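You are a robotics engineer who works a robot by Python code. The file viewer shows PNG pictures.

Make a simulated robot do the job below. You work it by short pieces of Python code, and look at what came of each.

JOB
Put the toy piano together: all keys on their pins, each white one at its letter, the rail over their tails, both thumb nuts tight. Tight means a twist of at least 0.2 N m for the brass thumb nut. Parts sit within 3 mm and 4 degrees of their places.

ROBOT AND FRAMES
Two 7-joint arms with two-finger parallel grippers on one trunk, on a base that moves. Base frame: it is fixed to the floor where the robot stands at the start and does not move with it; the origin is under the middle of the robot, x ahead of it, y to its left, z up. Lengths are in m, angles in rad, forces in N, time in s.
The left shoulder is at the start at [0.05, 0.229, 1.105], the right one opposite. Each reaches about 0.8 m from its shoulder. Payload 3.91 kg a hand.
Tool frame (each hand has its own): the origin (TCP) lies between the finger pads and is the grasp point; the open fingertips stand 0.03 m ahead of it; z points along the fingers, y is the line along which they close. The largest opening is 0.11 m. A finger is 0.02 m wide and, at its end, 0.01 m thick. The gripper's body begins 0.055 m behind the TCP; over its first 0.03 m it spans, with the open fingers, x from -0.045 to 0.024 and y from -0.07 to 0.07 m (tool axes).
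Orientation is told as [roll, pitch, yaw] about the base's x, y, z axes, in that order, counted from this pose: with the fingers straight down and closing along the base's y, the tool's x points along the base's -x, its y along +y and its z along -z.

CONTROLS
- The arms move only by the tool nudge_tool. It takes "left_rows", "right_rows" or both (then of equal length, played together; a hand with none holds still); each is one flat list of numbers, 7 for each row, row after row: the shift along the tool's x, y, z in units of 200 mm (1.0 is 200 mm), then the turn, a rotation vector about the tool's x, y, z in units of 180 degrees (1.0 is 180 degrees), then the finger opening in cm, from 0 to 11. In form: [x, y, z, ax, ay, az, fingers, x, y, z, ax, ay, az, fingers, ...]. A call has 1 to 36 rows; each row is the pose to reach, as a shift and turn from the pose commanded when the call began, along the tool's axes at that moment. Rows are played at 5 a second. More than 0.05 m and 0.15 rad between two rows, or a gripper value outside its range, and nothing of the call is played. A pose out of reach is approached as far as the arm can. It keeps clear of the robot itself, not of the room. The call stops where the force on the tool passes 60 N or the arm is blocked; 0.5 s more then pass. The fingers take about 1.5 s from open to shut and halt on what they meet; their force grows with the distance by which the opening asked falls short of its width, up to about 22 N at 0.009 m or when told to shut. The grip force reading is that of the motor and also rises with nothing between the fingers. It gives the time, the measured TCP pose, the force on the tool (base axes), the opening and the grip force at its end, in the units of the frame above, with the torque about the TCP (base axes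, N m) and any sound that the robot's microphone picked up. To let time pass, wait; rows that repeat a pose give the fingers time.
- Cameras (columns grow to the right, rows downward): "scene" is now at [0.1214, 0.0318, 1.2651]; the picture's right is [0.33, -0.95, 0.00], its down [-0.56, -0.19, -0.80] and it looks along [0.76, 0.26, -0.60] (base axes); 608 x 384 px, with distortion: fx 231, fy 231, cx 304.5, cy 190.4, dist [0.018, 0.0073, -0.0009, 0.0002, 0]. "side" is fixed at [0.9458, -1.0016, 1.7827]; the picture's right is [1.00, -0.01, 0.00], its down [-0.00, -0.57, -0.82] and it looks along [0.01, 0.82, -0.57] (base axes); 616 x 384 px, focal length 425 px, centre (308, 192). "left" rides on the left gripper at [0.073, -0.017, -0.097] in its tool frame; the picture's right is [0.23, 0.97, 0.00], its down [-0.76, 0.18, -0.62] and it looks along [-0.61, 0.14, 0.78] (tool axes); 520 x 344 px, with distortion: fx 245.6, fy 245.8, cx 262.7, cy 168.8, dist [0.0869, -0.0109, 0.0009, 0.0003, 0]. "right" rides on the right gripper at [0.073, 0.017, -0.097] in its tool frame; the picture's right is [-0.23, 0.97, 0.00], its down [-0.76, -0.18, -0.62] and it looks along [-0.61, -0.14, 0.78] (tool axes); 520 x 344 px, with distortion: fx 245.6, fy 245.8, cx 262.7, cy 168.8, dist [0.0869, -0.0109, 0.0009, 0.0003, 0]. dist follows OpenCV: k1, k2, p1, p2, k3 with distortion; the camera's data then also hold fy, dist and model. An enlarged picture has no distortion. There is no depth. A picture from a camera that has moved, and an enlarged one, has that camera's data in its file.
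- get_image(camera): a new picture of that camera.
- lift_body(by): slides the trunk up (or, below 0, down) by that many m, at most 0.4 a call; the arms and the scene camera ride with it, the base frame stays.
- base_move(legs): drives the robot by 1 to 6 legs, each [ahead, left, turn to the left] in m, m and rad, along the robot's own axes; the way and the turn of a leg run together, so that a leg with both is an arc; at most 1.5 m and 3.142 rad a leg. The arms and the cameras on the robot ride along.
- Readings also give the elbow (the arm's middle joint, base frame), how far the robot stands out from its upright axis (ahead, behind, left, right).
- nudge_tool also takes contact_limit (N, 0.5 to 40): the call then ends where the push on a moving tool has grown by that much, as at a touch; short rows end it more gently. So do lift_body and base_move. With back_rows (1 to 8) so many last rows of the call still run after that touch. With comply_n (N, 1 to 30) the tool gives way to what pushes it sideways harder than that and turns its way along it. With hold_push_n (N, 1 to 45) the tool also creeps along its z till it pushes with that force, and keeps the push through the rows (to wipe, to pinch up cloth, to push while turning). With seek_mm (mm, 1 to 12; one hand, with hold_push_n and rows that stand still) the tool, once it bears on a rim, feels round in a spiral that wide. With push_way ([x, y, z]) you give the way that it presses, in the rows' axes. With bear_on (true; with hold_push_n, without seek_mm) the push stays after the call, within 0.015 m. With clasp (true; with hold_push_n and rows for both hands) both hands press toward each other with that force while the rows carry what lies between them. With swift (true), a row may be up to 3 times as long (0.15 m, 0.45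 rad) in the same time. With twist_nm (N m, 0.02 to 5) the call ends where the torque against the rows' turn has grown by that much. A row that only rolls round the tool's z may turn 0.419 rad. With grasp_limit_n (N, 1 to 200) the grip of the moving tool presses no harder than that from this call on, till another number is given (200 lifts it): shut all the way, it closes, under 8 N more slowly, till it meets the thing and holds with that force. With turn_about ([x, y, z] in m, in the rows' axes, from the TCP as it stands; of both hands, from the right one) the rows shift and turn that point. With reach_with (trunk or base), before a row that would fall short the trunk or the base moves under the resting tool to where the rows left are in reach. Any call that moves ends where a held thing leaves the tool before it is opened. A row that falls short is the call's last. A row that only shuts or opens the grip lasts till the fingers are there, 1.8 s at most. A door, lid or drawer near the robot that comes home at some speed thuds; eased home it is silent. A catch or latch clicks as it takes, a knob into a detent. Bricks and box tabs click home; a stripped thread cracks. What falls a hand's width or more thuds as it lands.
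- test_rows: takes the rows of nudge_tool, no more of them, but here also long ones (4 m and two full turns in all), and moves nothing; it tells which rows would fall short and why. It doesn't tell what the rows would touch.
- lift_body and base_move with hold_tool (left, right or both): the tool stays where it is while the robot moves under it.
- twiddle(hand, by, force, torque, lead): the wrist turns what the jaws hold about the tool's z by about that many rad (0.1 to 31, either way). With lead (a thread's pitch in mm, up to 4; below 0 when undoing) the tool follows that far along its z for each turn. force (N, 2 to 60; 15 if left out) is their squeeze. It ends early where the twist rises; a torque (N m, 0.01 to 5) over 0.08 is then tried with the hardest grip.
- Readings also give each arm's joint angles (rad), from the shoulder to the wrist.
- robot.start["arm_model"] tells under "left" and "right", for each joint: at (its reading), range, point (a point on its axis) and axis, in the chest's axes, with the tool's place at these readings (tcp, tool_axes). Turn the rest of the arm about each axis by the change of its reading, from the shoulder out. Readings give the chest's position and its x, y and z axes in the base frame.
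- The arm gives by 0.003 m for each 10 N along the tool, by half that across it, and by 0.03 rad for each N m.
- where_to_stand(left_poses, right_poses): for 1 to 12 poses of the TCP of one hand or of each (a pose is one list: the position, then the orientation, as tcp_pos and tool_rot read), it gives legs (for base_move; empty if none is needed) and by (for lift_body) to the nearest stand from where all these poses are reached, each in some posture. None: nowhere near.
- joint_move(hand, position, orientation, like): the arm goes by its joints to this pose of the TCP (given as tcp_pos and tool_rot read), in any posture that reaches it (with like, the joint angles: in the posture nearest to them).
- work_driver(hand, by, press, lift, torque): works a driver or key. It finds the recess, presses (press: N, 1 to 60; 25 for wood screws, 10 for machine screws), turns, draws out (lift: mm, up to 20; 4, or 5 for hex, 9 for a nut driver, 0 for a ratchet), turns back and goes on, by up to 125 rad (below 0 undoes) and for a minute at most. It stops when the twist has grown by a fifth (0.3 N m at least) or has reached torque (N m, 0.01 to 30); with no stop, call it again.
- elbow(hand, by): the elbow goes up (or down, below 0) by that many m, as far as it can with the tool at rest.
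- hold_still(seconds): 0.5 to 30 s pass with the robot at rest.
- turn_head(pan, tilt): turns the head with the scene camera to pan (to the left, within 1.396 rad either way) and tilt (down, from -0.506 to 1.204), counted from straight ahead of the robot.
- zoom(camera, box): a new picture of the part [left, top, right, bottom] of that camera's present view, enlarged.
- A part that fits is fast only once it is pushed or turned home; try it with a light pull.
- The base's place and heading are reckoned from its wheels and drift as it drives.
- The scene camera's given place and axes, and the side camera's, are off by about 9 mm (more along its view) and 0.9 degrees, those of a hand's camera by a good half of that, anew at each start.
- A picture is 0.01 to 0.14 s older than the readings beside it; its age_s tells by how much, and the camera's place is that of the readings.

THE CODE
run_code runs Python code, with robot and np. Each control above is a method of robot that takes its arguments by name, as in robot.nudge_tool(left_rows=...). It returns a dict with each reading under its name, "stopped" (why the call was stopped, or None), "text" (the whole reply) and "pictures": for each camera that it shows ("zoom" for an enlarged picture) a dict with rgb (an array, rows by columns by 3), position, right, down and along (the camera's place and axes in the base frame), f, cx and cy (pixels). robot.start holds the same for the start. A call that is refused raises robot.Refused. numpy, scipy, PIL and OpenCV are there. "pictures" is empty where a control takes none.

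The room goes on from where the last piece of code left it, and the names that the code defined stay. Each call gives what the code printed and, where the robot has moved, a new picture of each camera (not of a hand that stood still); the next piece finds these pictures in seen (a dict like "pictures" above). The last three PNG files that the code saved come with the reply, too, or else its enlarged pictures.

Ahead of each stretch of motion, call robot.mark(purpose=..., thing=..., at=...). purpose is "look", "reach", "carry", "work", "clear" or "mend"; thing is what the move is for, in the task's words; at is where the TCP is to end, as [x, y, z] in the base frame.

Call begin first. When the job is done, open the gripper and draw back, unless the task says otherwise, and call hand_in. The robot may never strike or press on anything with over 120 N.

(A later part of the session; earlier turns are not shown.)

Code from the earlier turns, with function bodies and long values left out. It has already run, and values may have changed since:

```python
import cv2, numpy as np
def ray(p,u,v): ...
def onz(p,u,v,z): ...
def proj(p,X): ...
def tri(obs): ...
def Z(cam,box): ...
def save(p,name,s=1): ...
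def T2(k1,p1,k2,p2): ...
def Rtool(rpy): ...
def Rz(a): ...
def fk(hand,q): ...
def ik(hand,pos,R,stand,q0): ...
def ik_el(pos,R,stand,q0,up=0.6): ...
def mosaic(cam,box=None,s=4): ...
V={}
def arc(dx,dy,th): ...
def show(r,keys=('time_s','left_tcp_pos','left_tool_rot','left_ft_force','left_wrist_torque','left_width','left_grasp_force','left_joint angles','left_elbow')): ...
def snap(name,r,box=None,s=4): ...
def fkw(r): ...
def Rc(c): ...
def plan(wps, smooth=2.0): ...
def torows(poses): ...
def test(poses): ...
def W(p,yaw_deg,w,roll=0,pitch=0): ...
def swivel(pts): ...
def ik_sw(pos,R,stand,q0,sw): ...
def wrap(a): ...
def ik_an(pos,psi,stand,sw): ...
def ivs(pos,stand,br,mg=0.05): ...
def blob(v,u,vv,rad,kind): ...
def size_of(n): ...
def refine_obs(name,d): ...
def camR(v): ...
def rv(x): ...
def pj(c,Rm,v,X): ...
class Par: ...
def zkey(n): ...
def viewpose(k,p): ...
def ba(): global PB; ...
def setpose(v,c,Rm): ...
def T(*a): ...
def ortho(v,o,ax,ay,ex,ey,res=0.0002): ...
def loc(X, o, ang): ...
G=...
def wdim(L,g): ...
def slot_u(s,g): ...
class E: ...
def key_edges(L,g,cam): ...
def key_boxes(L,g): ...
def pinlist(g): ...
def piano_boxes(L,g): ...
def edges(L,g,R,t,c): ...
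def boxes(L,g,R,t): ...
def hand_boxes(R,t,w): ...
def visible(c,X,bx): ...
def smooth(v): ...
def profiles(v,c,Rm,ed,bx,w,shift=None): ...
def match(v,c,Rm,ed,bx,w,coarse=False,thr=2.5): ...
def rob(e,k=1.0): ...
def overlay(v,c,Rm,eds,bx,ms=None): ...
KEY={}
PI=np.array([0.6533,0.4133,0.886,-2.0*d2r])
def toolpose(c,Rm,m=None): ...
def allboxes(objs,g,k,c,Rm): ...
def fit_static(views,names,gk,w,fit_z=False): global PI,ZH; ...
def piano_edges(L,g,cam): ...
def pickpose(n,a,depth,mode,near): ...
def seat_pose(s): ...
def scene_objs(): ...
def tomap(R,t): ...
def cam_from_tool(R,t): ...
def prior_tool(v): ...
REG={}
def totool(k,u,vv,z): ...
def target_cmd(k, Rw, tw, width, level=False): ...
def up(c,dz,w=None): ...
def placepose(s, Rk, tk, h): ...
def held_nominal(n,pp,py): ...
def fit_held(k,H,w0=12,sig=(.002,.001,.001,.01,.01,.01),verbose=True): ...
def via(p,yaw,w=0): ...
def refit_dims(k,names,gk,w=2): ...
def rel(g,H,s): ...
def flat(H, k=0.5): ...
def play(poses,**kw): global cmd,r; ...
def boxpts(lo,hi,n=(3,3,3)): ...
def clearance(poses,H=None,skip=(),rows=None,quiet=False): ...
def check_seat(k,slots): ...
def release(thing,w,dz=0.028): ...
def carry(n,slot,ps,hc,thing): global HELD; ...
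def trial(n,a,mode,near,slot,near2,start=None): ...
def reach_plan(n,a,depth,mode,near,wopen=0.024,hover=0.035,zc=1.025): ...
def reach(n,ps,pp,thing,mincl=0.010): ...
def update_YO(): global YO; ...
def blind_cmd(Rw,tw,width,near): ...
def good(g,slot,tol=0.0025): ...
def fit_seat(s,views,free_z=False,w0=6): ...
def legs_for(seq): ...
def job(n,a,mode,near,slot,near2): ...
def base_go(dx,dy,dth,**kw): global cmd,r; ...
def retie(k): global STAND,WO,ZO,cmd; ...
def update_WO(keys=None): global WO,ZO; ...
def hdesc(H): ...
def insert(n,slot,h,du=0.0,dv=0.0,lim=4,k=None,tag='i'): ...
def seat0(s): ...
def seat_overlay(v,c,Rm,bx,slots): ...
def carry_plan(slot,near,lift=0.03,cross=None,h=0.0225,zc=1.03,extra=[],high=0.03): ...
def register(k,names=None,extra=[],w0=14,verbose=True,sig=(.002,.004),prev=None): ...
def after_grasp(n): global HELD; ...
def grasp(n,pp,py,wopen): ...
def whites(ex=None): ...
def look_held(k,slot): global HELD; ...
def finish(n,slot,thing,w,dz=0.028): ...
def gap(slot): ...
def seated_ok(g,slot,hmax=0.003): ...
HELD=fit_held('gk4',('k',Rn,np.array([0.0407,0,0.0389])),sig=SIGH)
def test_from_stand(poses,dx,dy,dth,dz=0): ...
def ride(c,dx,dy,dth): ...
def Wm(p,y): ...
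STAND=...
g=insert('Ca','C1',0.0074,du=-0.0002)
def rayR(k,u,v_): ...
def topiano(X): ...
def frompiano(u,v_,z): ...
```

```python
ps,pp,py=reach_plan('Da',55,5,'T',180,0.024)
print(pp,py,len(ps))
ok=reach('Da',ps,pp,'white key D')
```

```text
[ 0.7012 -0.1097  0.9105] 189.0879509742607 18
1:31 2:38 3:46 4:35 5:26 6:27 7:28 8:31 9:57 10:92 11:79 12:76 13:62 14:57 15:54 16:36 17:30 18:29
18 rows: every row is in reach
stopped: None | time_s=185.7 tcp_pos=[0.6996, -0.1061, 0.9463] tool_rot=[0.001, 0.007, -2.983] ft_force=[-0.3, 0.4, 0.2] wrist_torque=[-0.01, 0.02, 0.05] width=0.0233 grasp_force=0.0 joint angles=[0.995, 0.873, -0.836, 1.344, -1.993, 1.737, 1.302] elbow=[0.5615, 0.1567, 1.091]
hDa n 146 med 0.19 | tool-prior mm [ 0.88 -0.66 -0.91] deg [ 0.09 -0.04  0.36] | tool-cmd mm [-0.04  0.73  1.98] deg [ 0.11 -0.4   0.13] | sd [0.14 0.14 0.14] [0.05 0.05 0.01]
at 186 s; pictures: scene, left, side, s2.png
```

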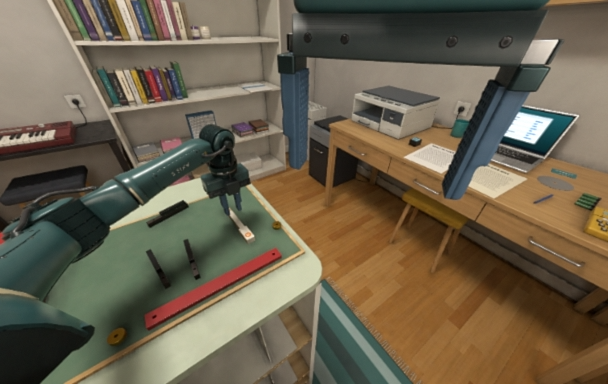

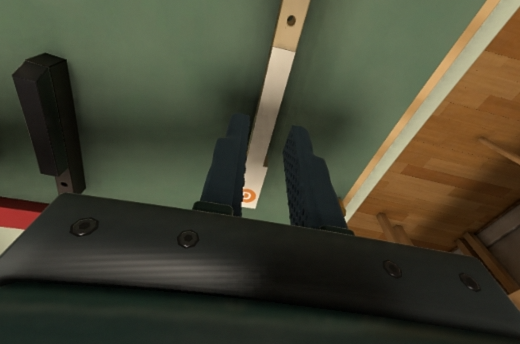

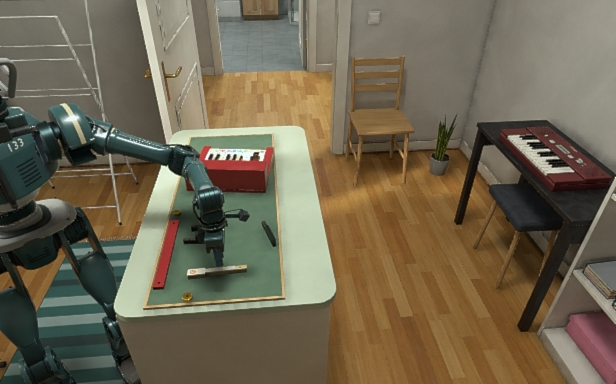

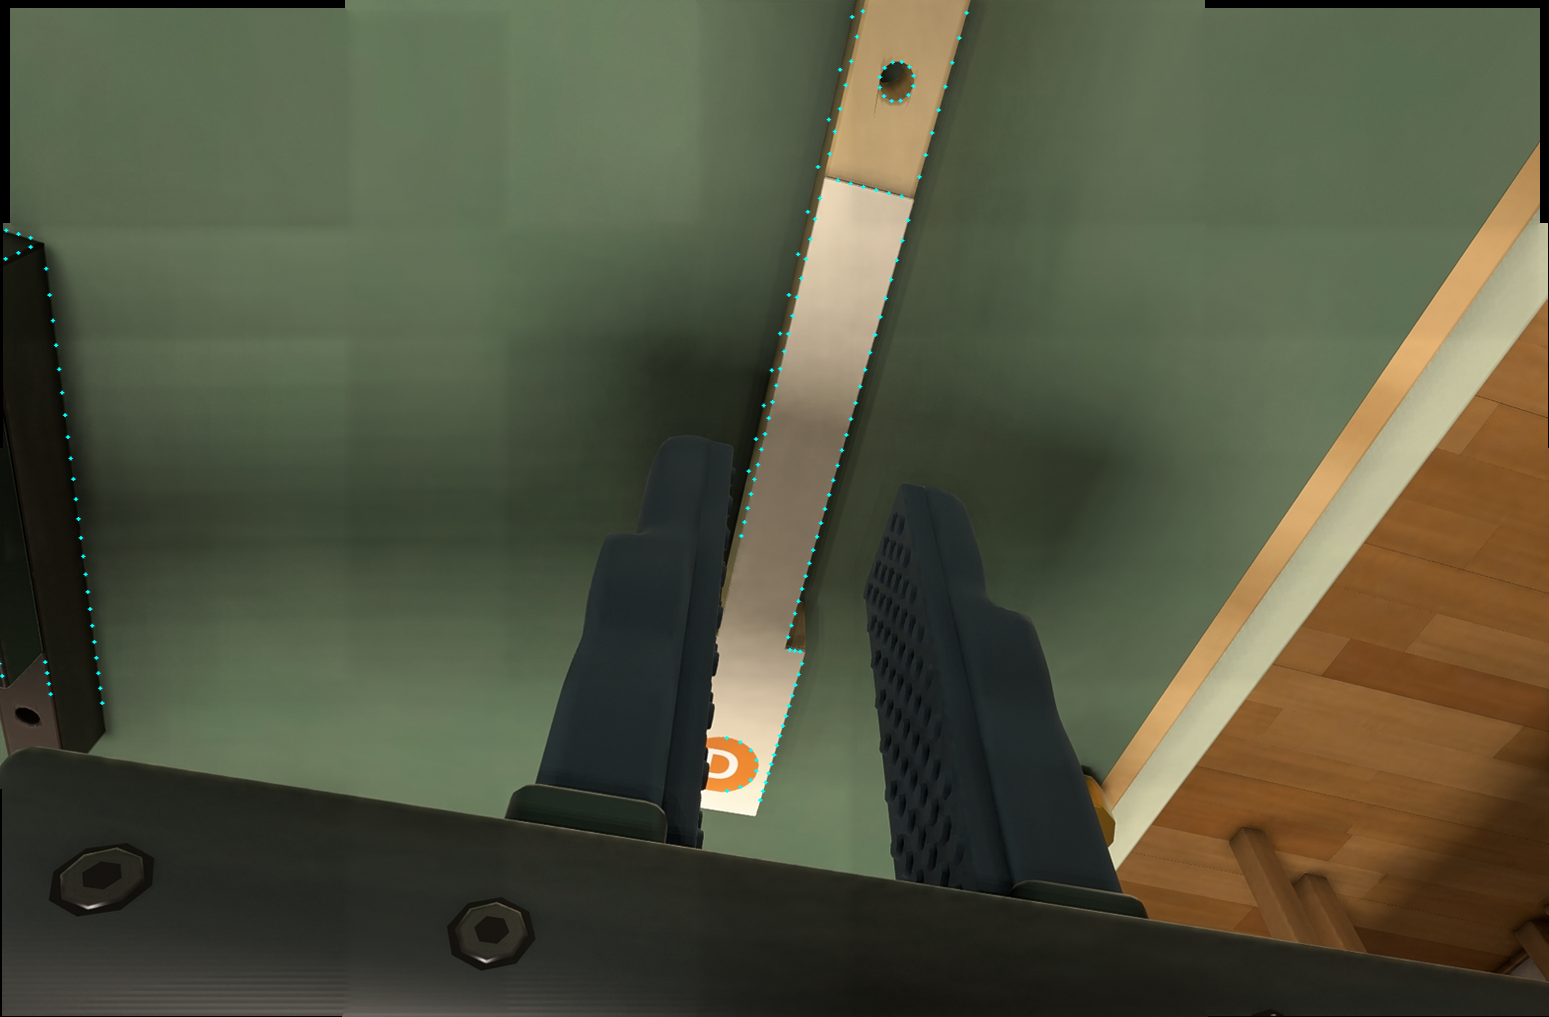

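```python
if grasp('Da',pp,py,0.024):
    STAND+=['hDa'];update_WO()
    ps,hc=carry_plan('D1',90,h=0.023);print(min(clearance(ps,HELD,skip=['Da'])));test(ps)
```

```text
1:40 2:25 3:15finger-mat 4:11finger-mat
stopped: None | time_s=187.3 tcp_pos=[0.7017, -0.1069, 0.9111] tool_rot=[0.001, -0.004, -2.978] ft_force=[-0.9, -0.1, 0.4] wrist_torque=[-0.02, 0.01, 0.03] width=0.0128 grasp_force=21.9 joint angles=[0.946, 0.852, -0.85, 1.297, -2.007, 1.662, 1.286] elbow=[0.5555, 0.1545, 1.0805]
gDa n 0 med None | tool-prior mm [-0.  0.  0.] deg [0. 0. 0.] | tool-cmd mm [-0.07  0.69  2.14] deg [-0.   -0.25  0.05] | sd [0.7 0.7 0.7] [0.11 0.11 0.11]
from scene ('y at tcp -0.08', array([55.1 , -0.15, 26.06]), array([ 0.09,  0.16, -0.07]))
held n 75 med 0.15 shift mm [-0.34 -0.11 -0.03] deg [-0.13  0.08  0.53] sd [0.05 0.04 0.14] [0.17 0.11 0.04]
('y at tcp -0.10', array([54.76,  0.37, 25.95]), array([-0.13,  0.24,  0.5 ])) grip depth 4.87
WO [ 0.0001  0.0015 -0.0065] ZO 0.002 YO 0.21 res 0.88
1:0held-mat 2:5held-mat 3:18 4:34 5:44 6:39 7:50 8:64 9:78 10:91 11:47 12:20 13:20 14:19 15:19 16:18 17:18 18:15 19:18 20:28 21:22 22:8held-C1 23:3held-C1
(np.float64(0.0), 'held-mat')
23 rows: every row is in reach
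at 187 s; pictures: scene, left, side, s1.png
```

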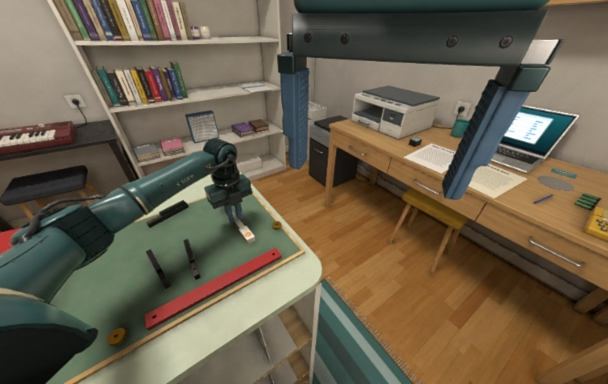

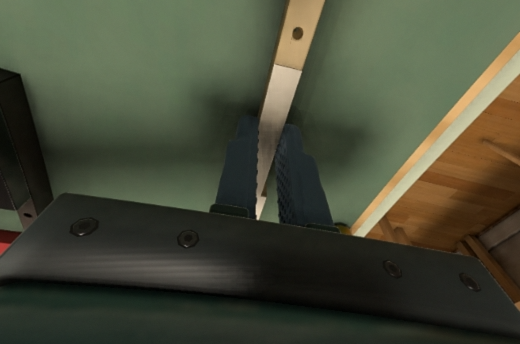

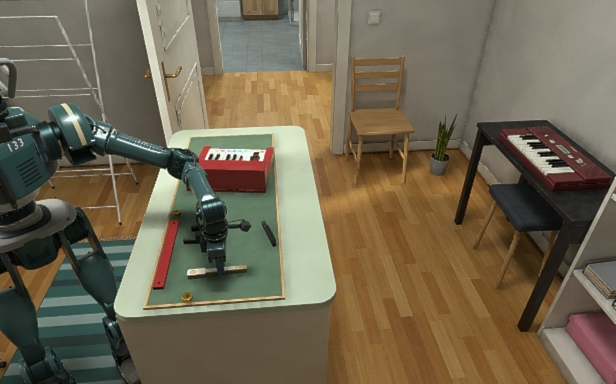

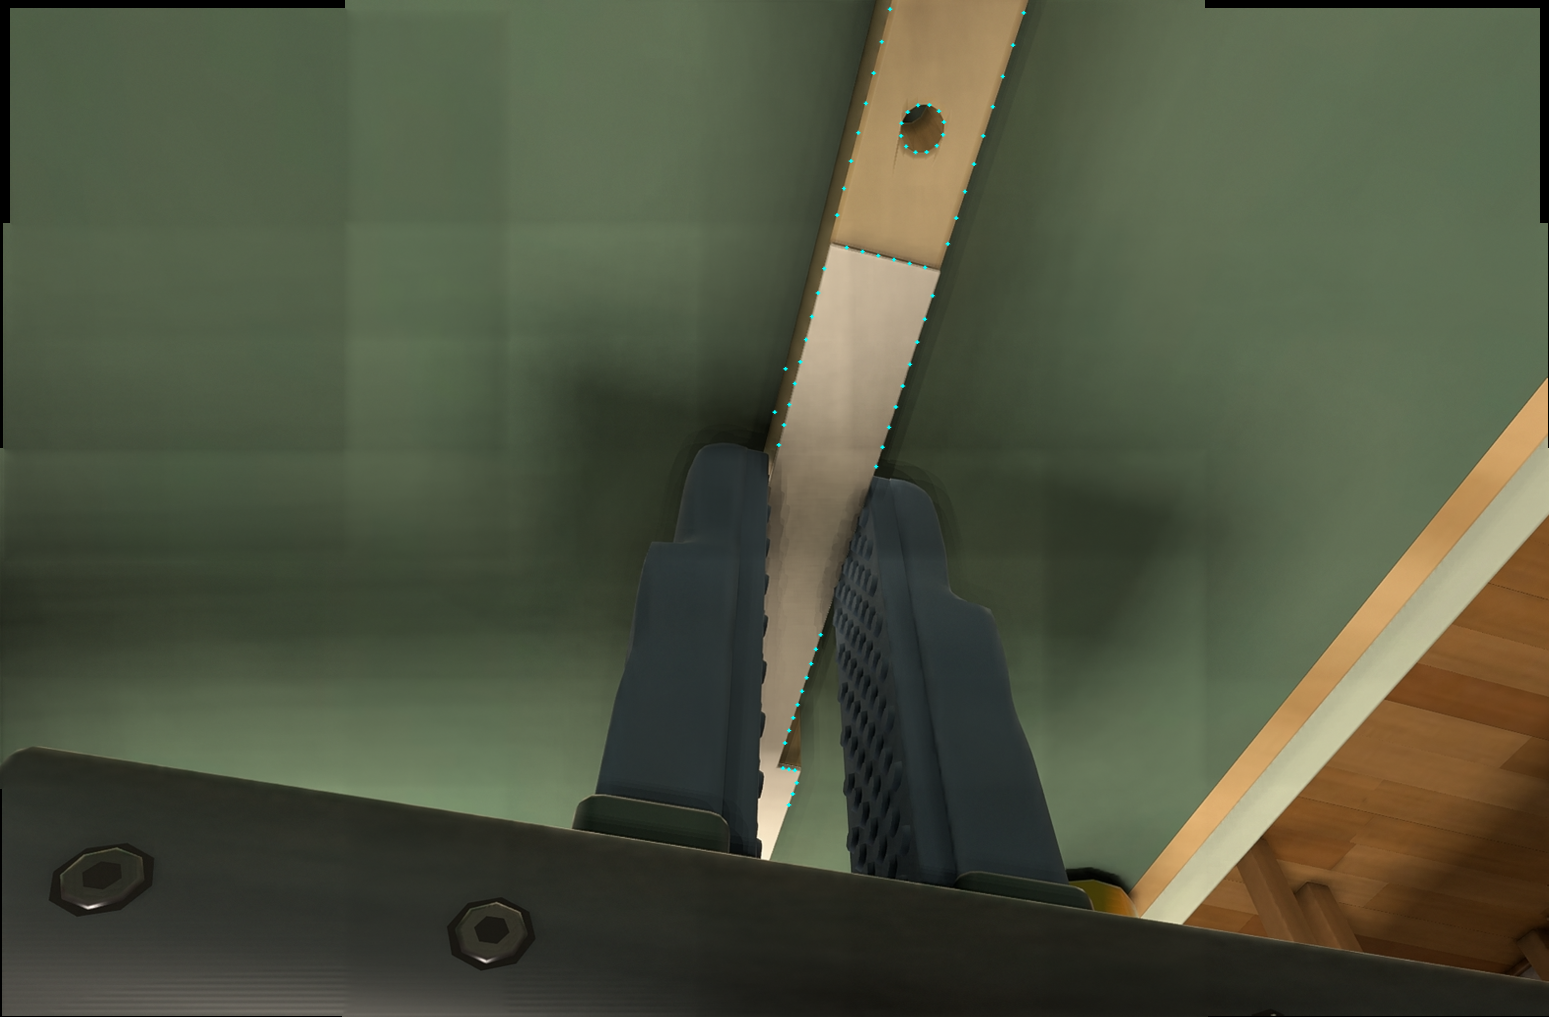

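```python
g=carry('Da','D1',ps,hc,'white key D');print(good(g,'D1'))
fit_seat('C1',['pDa','rCa']);fit_seat('E1',['pDa','rCa'])
```

```text
stopped: None | time_s=192.2 tcp_pos=[0.7326, 0.4681, 0.9506] tool_rot=[-0.003, -0.006, 1.545] ft_force=[-0.4, -0.6, 0.5] wrist_torque=[-0.04, 0.0, 0.0] width=0.0128 grasp_force=22.0 joint angles=[1.052, 1.857, -1.635, 0.887, -1.089, 1.239, -1.803] elbow=[0.4544, 0.392, 1.2324]
held n 75 med 0.18 shift mm [ 0.07  0.02 -0.06] deg [ 0.25  0.09 -0.12] sd [0.05 0.04 0.14] [0.2  0.11 0.04]
pDa n 506 med 0.24 | tool-prior mm [-0.45 -0.47  0.52] deg [0.07 0.02 0.25] | tool-cmd mm [-0.54  0.81  1.89] deg [ 0.24 -0.02  0.17] | sd [0.05 0.06 0.03] [0.02 0.02 0.01]
key vs seat: hole mm [-0.51  0.83 22.83] front pin [-0.68  0.83 23.15] deg [ 0.15 -0.26  0.08]
('y at tcp -0.09', array([54.83,  0.27, 25.8 ]), array([0.12, 0.33, 0.38]))
True
C1 n 165 med 0.18 hole u,v [ 0.22 -0.43] front u -0.12
E1 n 153 med 0.26 hole u,v [-0.42 -0.47] front u -0.46
at 192 s; pictures: scene, left, side, s1.png
```

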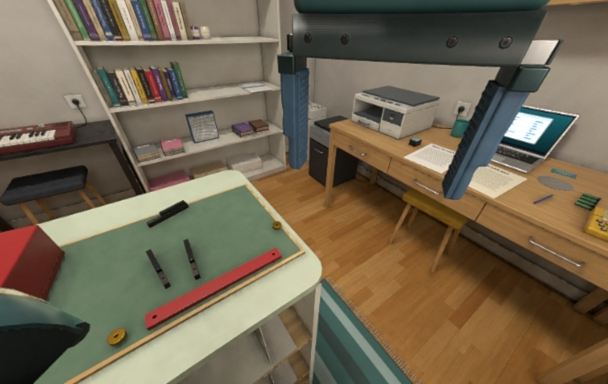

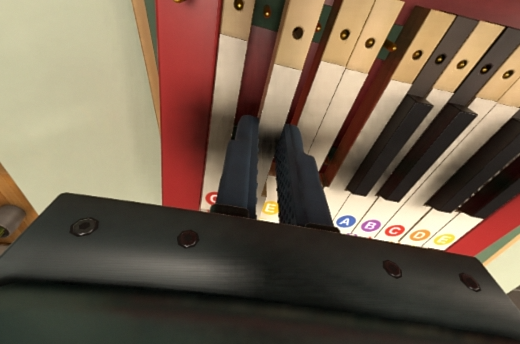

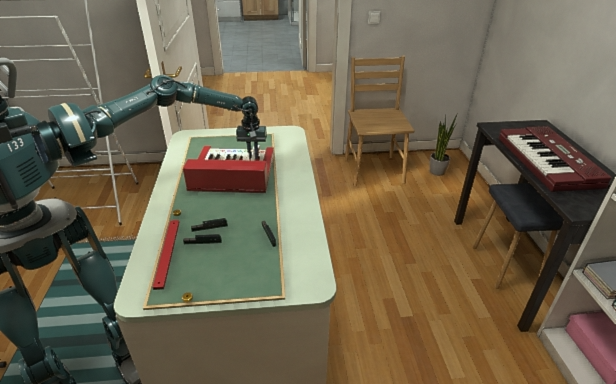

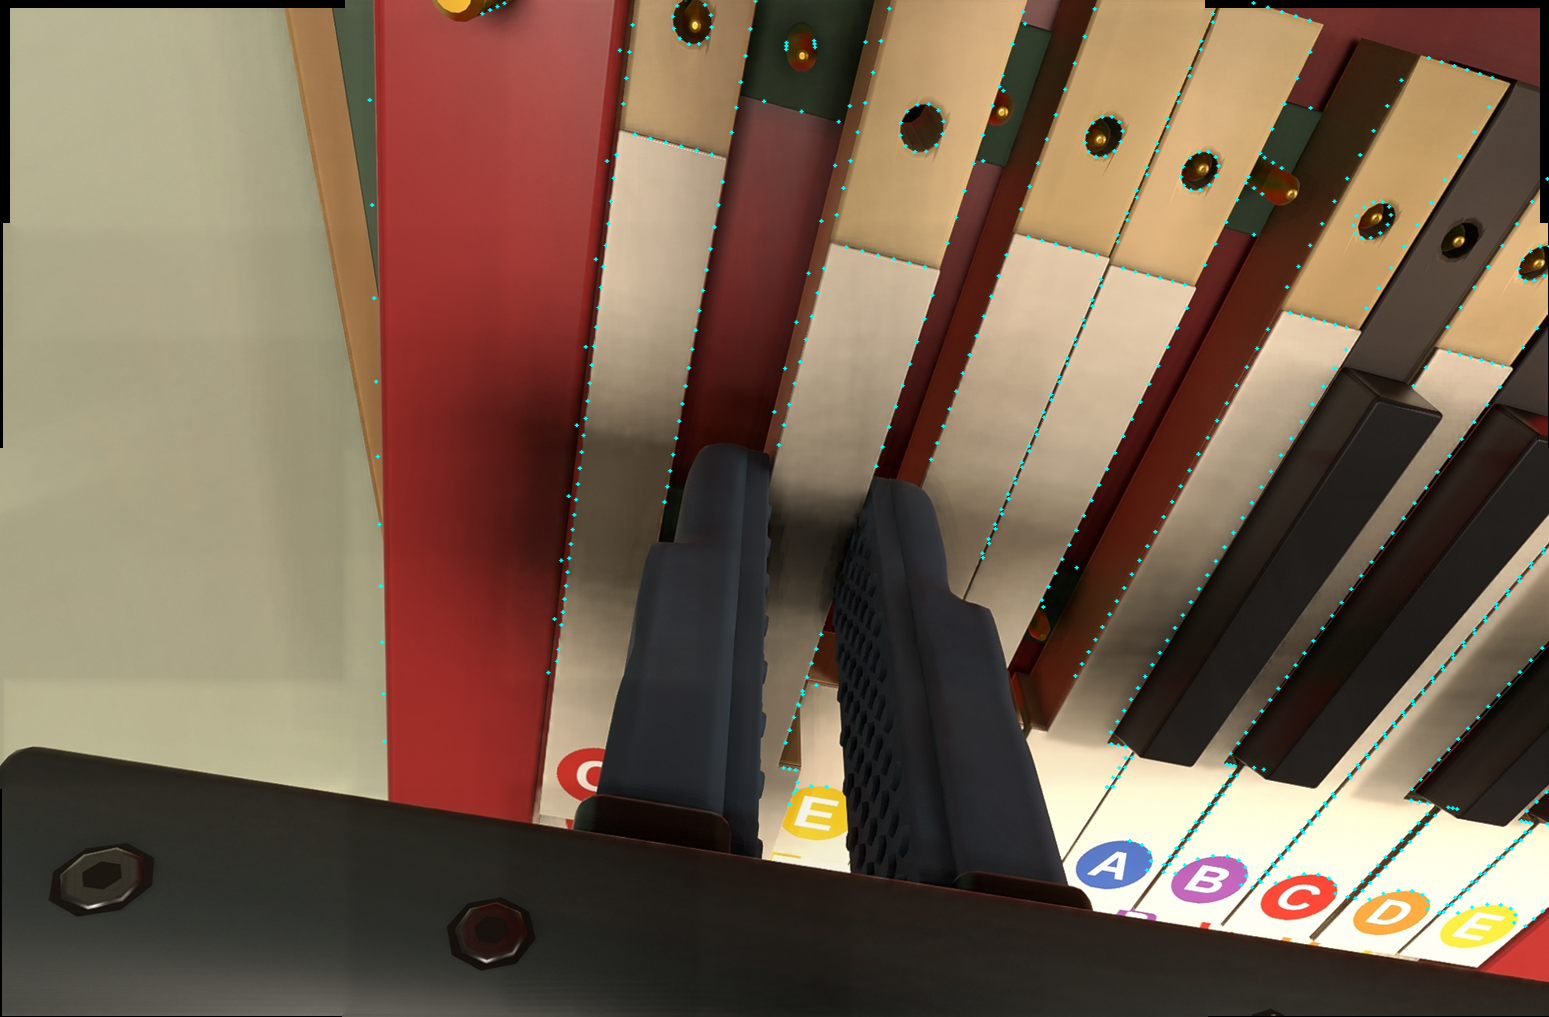

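```python
g=insert('Da','D1',0.0015,du=-0.0002)
ok=seated_ok(g,'D1',0.004);print(ok)
```

```text
stopped: None | time_s=194.0 tcp_pos=[0.7331, 0.4676, 0.9303] tool_rot=[0.001, 0.0, 1.545] ft_force=[0.3, 0.2, -0.5] wrist_torque=[0.0, -0.01, 0.01] width=0.0128 grasp_force=21.6 joint angles=[1.065, 1.819, -1.721, 0.853, -1.026, 1.194, -1.833] elbow=[0.4622, 0.3824, 1.2215]
held n 76 med 0.13 shift mm [ 0.02 -0.   -0.04] deg [ 0.17  0.07 -0.03] sd [0.05 0.04 0.14] [0.18 0.11 0.04]
iDa n 374 med 0.24 | tool-prior mm [0.01 0.04 0.15] deg [-0.15 -0.04  0.19] | tool-cmd mm [-0.29  0.84  2.12] deg [-0.09 -0.06  0.21] | sd [0.05 0.06 0.03] [0.02 0.02 0.01]
key vs seat: hole mm [ 0.12 -0.11  2.05] front pin [ 0.02 -0.12  1.33] deg [-0.33 -0.05  0.05]
('y at tcp -0.09', array([54.85,  0.24, 25.69]), array([0.29, 0.4 , 0.34]))
True
at 194 s; pictures: scene, left, side, s1.png
```

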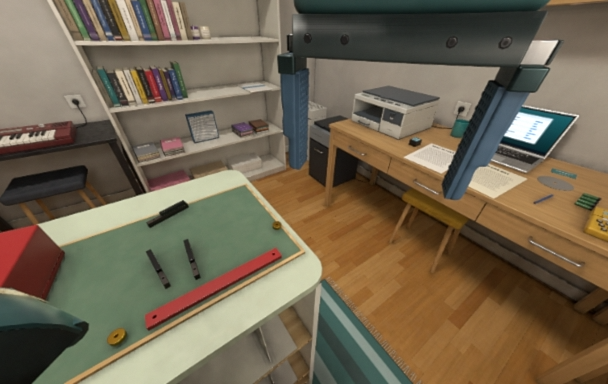

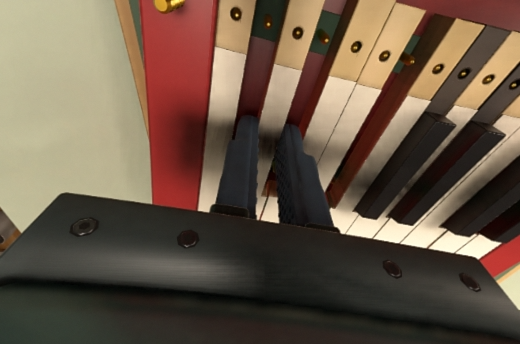

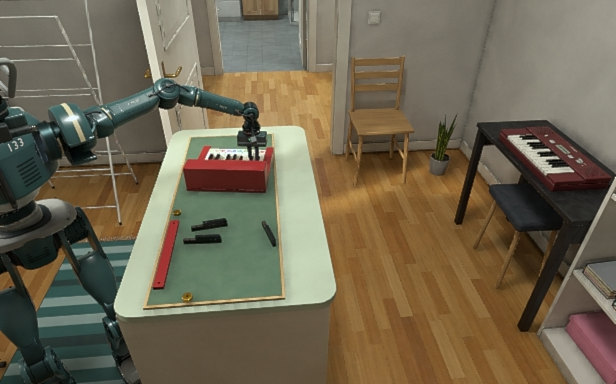

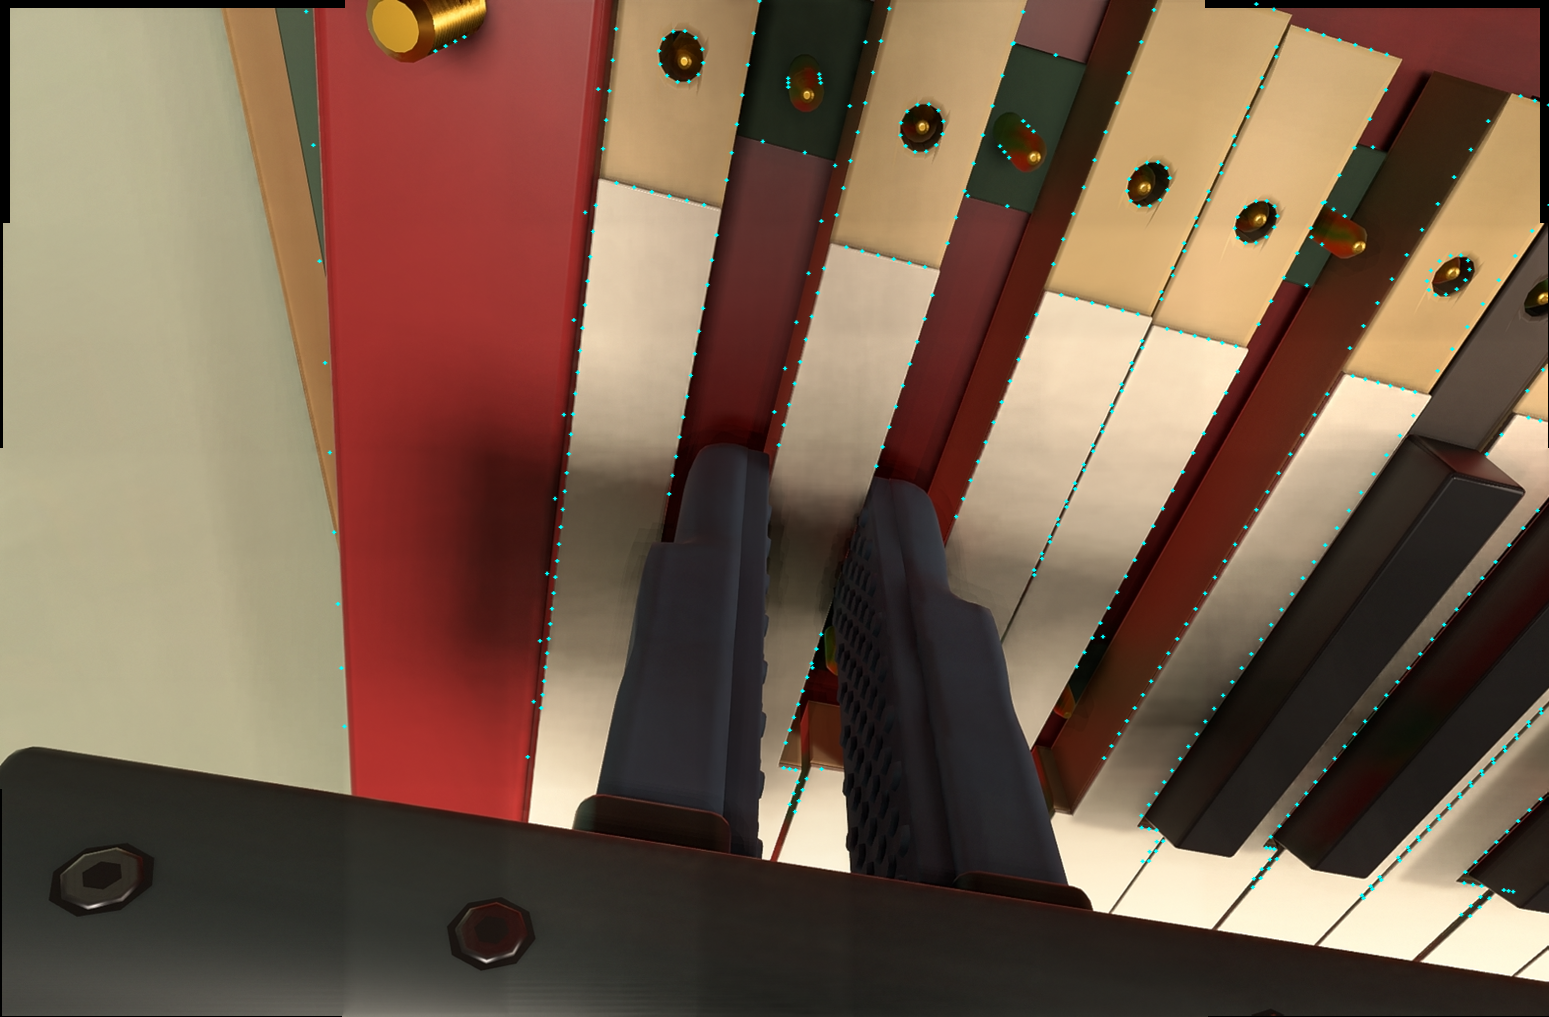

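```python
finish('Da','D1','white key D',0.0165)
print(KEY)
ps,pp,py=reach_plan('k1',52,6.5,'T',0,0.022)
print(pp,py,len(ps));clearance(ps);t=test(ps)
```

```text
stopped: None | time_s=195.2 tcp_pos=[0.7326, 0.4671, 0.9595] tool_rot=[-0.001, -0.001, 1.545] ft_force=[0.7, 0.6, 0.7] wrist_torque=[0.01, 0.01, 0.01] width=0.017 grasp_force=0.1 joint angles=[1.037, 1.861, -1.602, 0.883, -1.089, 1.26, -1.806] elbow=[0.4539, 0.3903, 1.2299]
rDa n 559 med 0.32 | tool-prior mm [ 0.16 -0.29 -0.89] deg [-0.    0.09  0.18] | tool-cmd mm [-0.13  0.55  1.37] deg [-0.11 -0.01  0.27] | sd [0.05 0.06 0.04] [0.02 0.02 0.01]
D1 n 88 med 0.08 hole u,v [ 0.17 -0.36] front u -0.06 z hole 0.66 z front -0.23 sd 0.49
D1 n 87 med 0.13 hole u,v [ 0.14 -0.35] front u 0.07
{'k1': ['k', array([ 0.5872,  0.0855, -1.3103])], 'k2': ['k', array([ 0.5779,  0.0207, -1.5054])], 'k3': ['k', array([ 0.8106,  0.0979, -2.7446])]}
[0.6374 0.0989 0.92  ] 14.926140988375831 14
1:25 2:35 3:53 4:43 5:26 6:27 7:28 8:28 9:35 10:62 11:66 12:42 13:31 14:27
14 rows: every row is in reach
at 195 s; pictures: scene, left, side, s3.png
```

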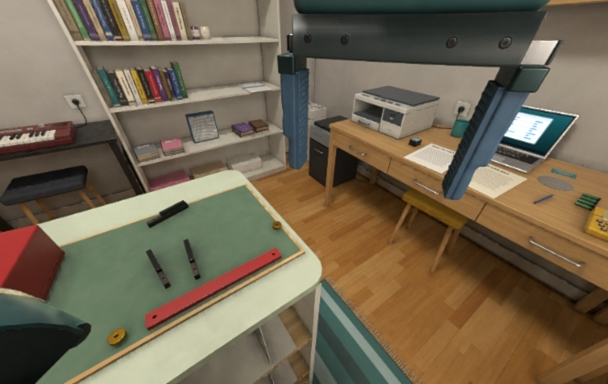

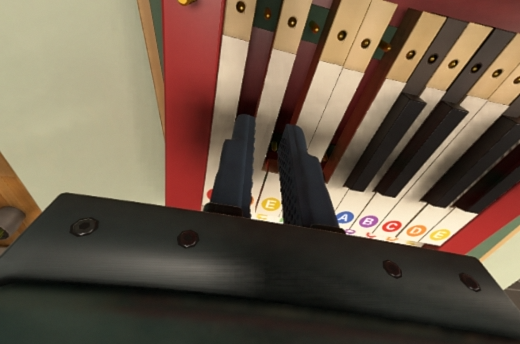

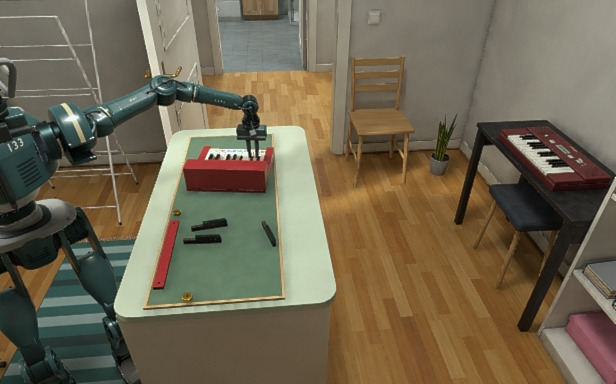

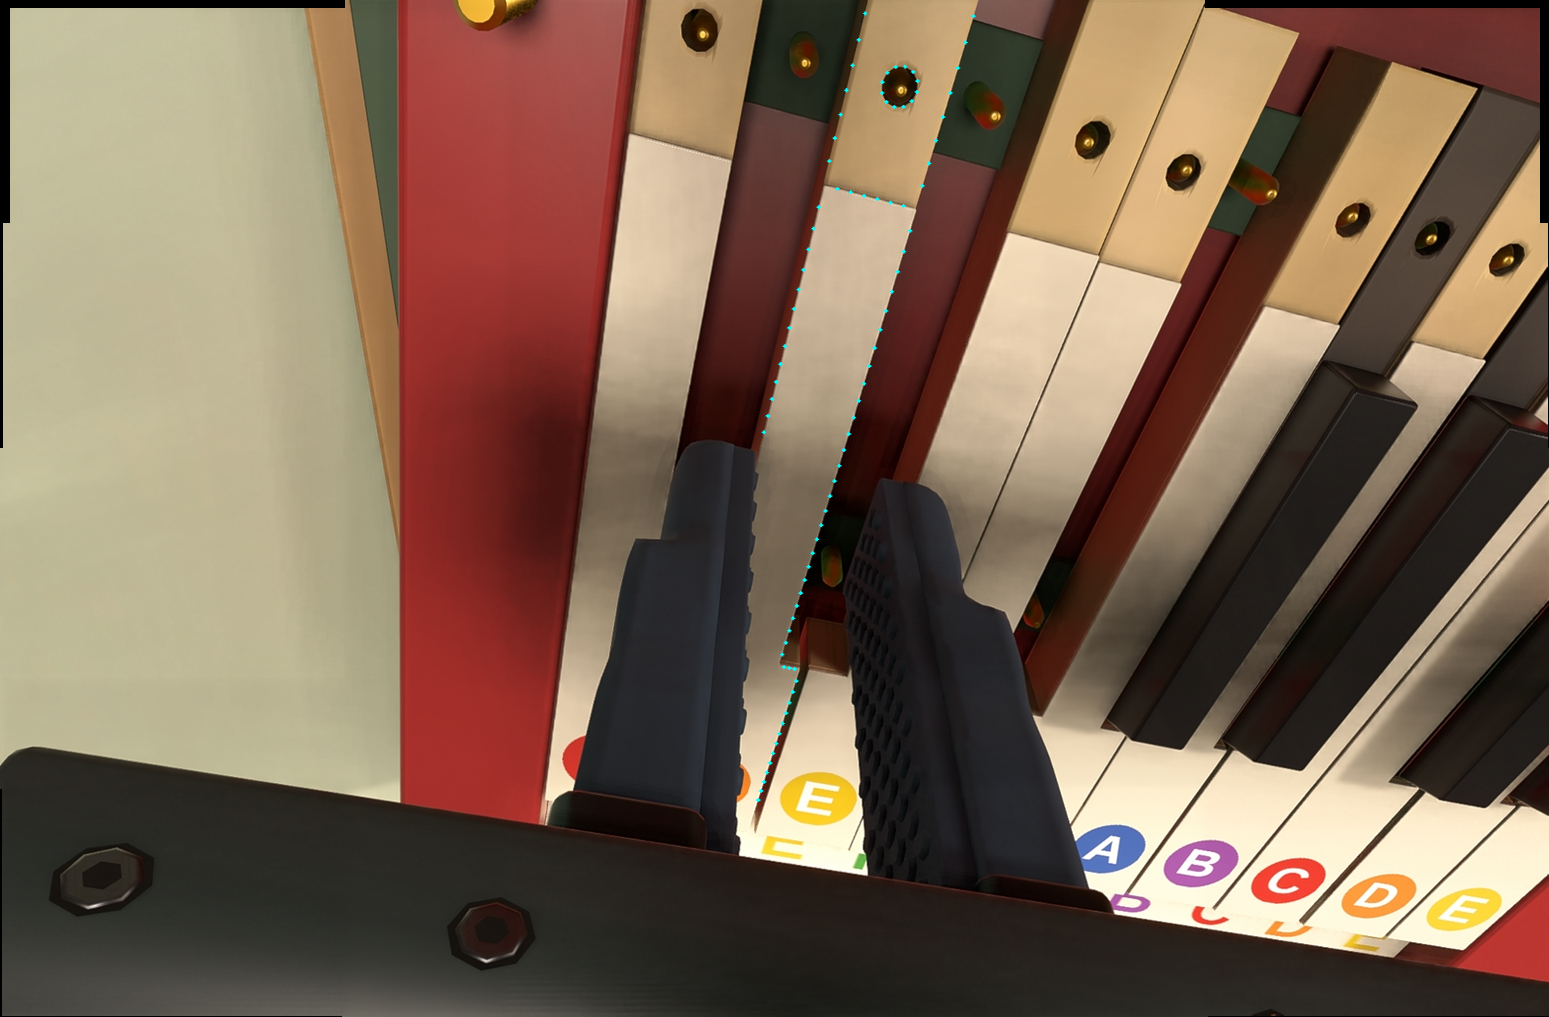

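```python
ok=reach('k1',ps,pp,'black key')
```

```text
1:25 2:35 3:53 4:43 5:26 6:27 7:28 8:28 9:35 10:62 11:66 12:42 13:31 14:27
14 rows: every row is in reach
stopped: None | time_s=198.5 tcp_pos=[0.6368, 0.1022, 0.955] tool_rot=[0.004, -0.001, 0.263] ft_force=[-0.3, 1.0, 0.5] wrist_torque=[0.03, 0.02, -0.02] width=0.0218 grasp_force=0.0 joint angles=[0.876, 1.696, -1.101, 1.96, -1.581, 1.339, -1.745] elbow=[0.4941, 0.3537, 1.2145]
hk1 n 147 med 0.27 | tool-prior mm [-0.02  0.07 -0.89] deg [-0.32 -0.07  0.39] | tool-cmd mm [-0.99  1.05  0.63] deg [-0.16 -0.12  0.46] | sd [0.37 0.21 0.14] [0.07 0.13 0.03]
at 198 s; pictures: scene, left, side, s2.png
```

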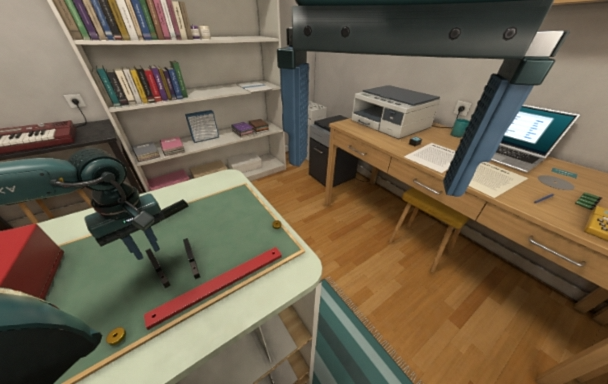

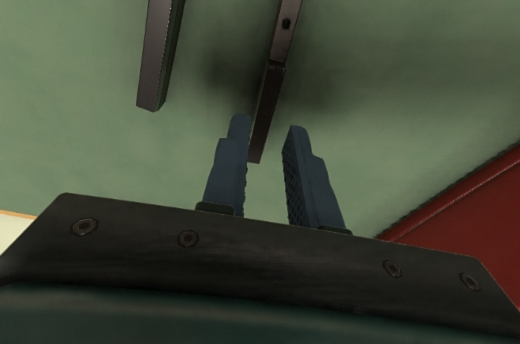

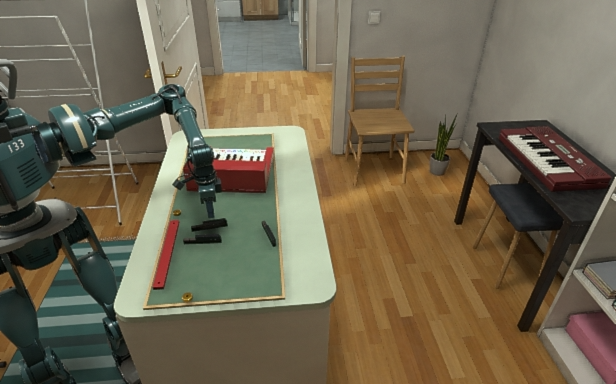

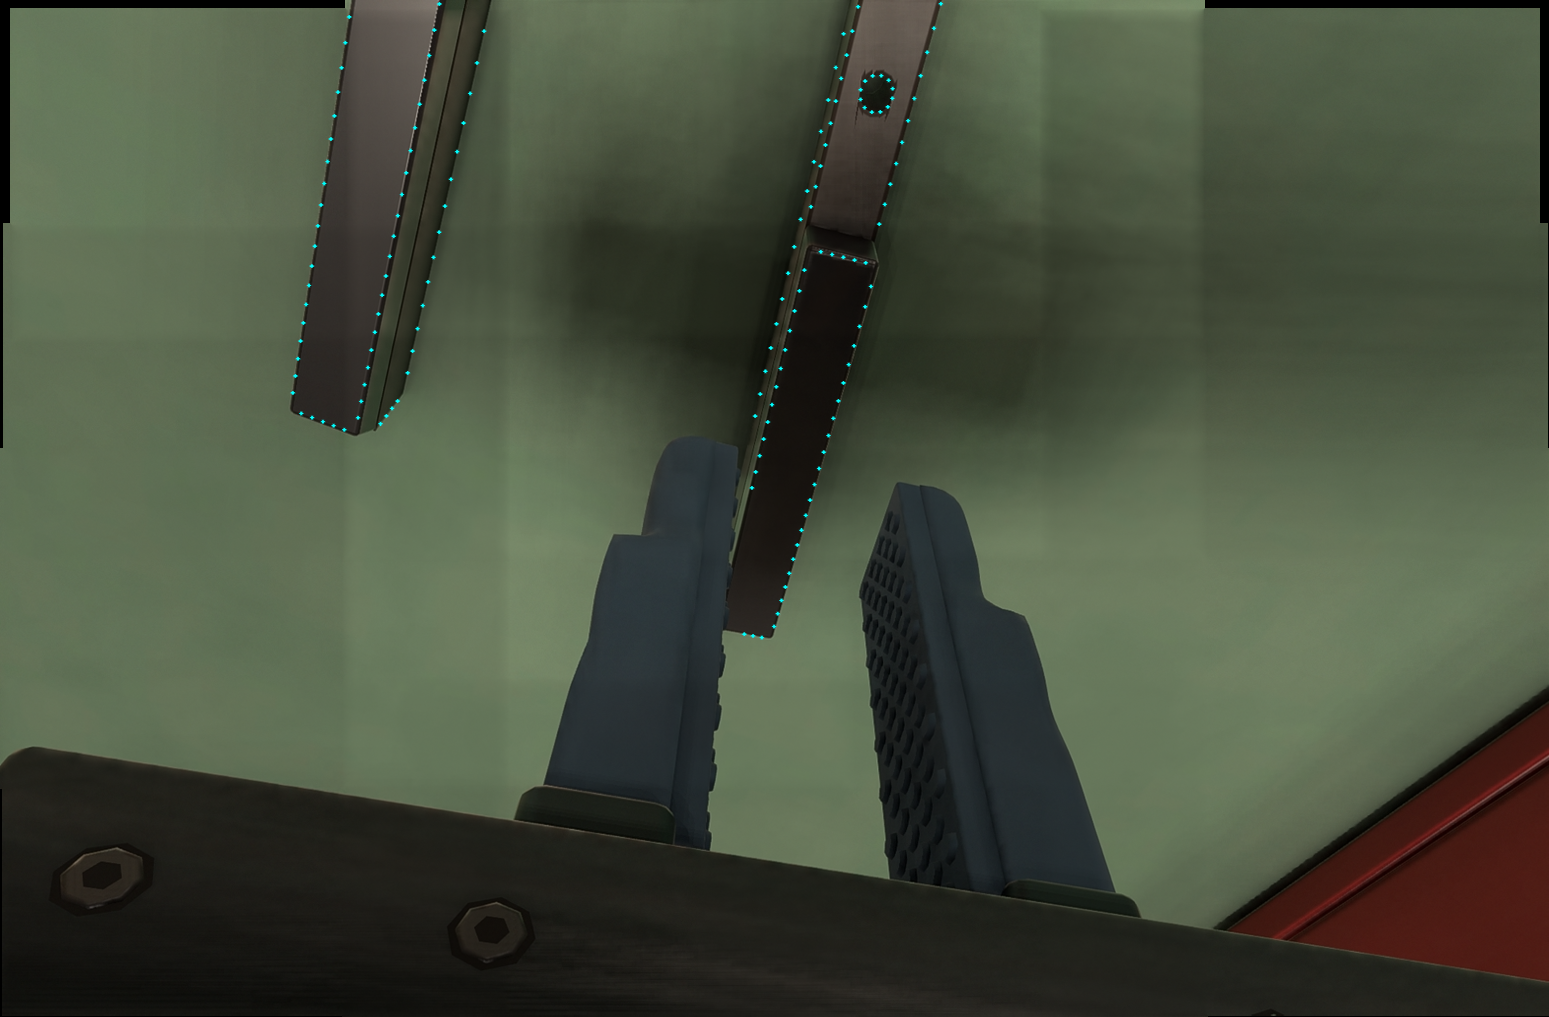

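```python
if grasp('k1',pp,py,0.022):
    STAND+=['hk1'];update_WO()
    ps,hc=carry_plan('F#1',90,h=0.023);print(min(clearance(ps,HELD,skip=['k1'])));test(ps)
```

```text
1:49 2:36 3:25 4:22
stopped: None | time_s=200.2 tcp_pos=[0.6374, 0.1017, 0.921] tool_rot=[0.002, -0.002, 0.257] ft_force=[0.5, 0.2, 0.2] wrist_torque=[-0.03, 0.04, -0.03] width=0.0107 grasp_force=22.3 joint angles=[0.827, 1.66, -1.147, 1.927, -1.628, 1.253, -1.747] elbow=[0.4985, 0.3508, 1.205]
gk1 n 61 med 0.08 | tool-prior mm [ 0.79 -0.41  0.02] deg [-0.14 -0.04  0.13] | tool-cmd mm [0.08 0.77 1.08] deg [-0.23 -0.21  0.32] | sd [0.39 0.25 0.3 ] [0.08 0.1  0.05]
from scene ('y at tcp 0.60', array([53.01,  0.47, 35.89]), array([-0.09,  0.07, -0.14]))
held n 68 med 0.44 shift mm [ 0.59 -0.08 -0.11] deg [0.03 0.05 0.25] sd [0.08 0.06 0.19] [0.16 0.14 0.08]
('y at tcp -0.08', array([53.59,  0.08, 35.73]), array([0.03, 0.12, 0.18])) grip depth 6.16
WO [ 0.      0.0017 -0.0066] ZO 0.0018 YO 0.28 res 1.01
1:0held-mat 2:7held-mat 3:24 4:51 5:81 6:104 7:64 8:23 9:10held-P 10:9held-P 11:9held-P 12:8held-P 13:7held-P 14:6held-P 15:24 16:19 17:8held-G1 18:3held-G1
(np.float64(0.00024289311935798974), 'held-mat')
18 rows: every row is in reach
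at 200 s; pictures: scene, left, side, s1.png
```

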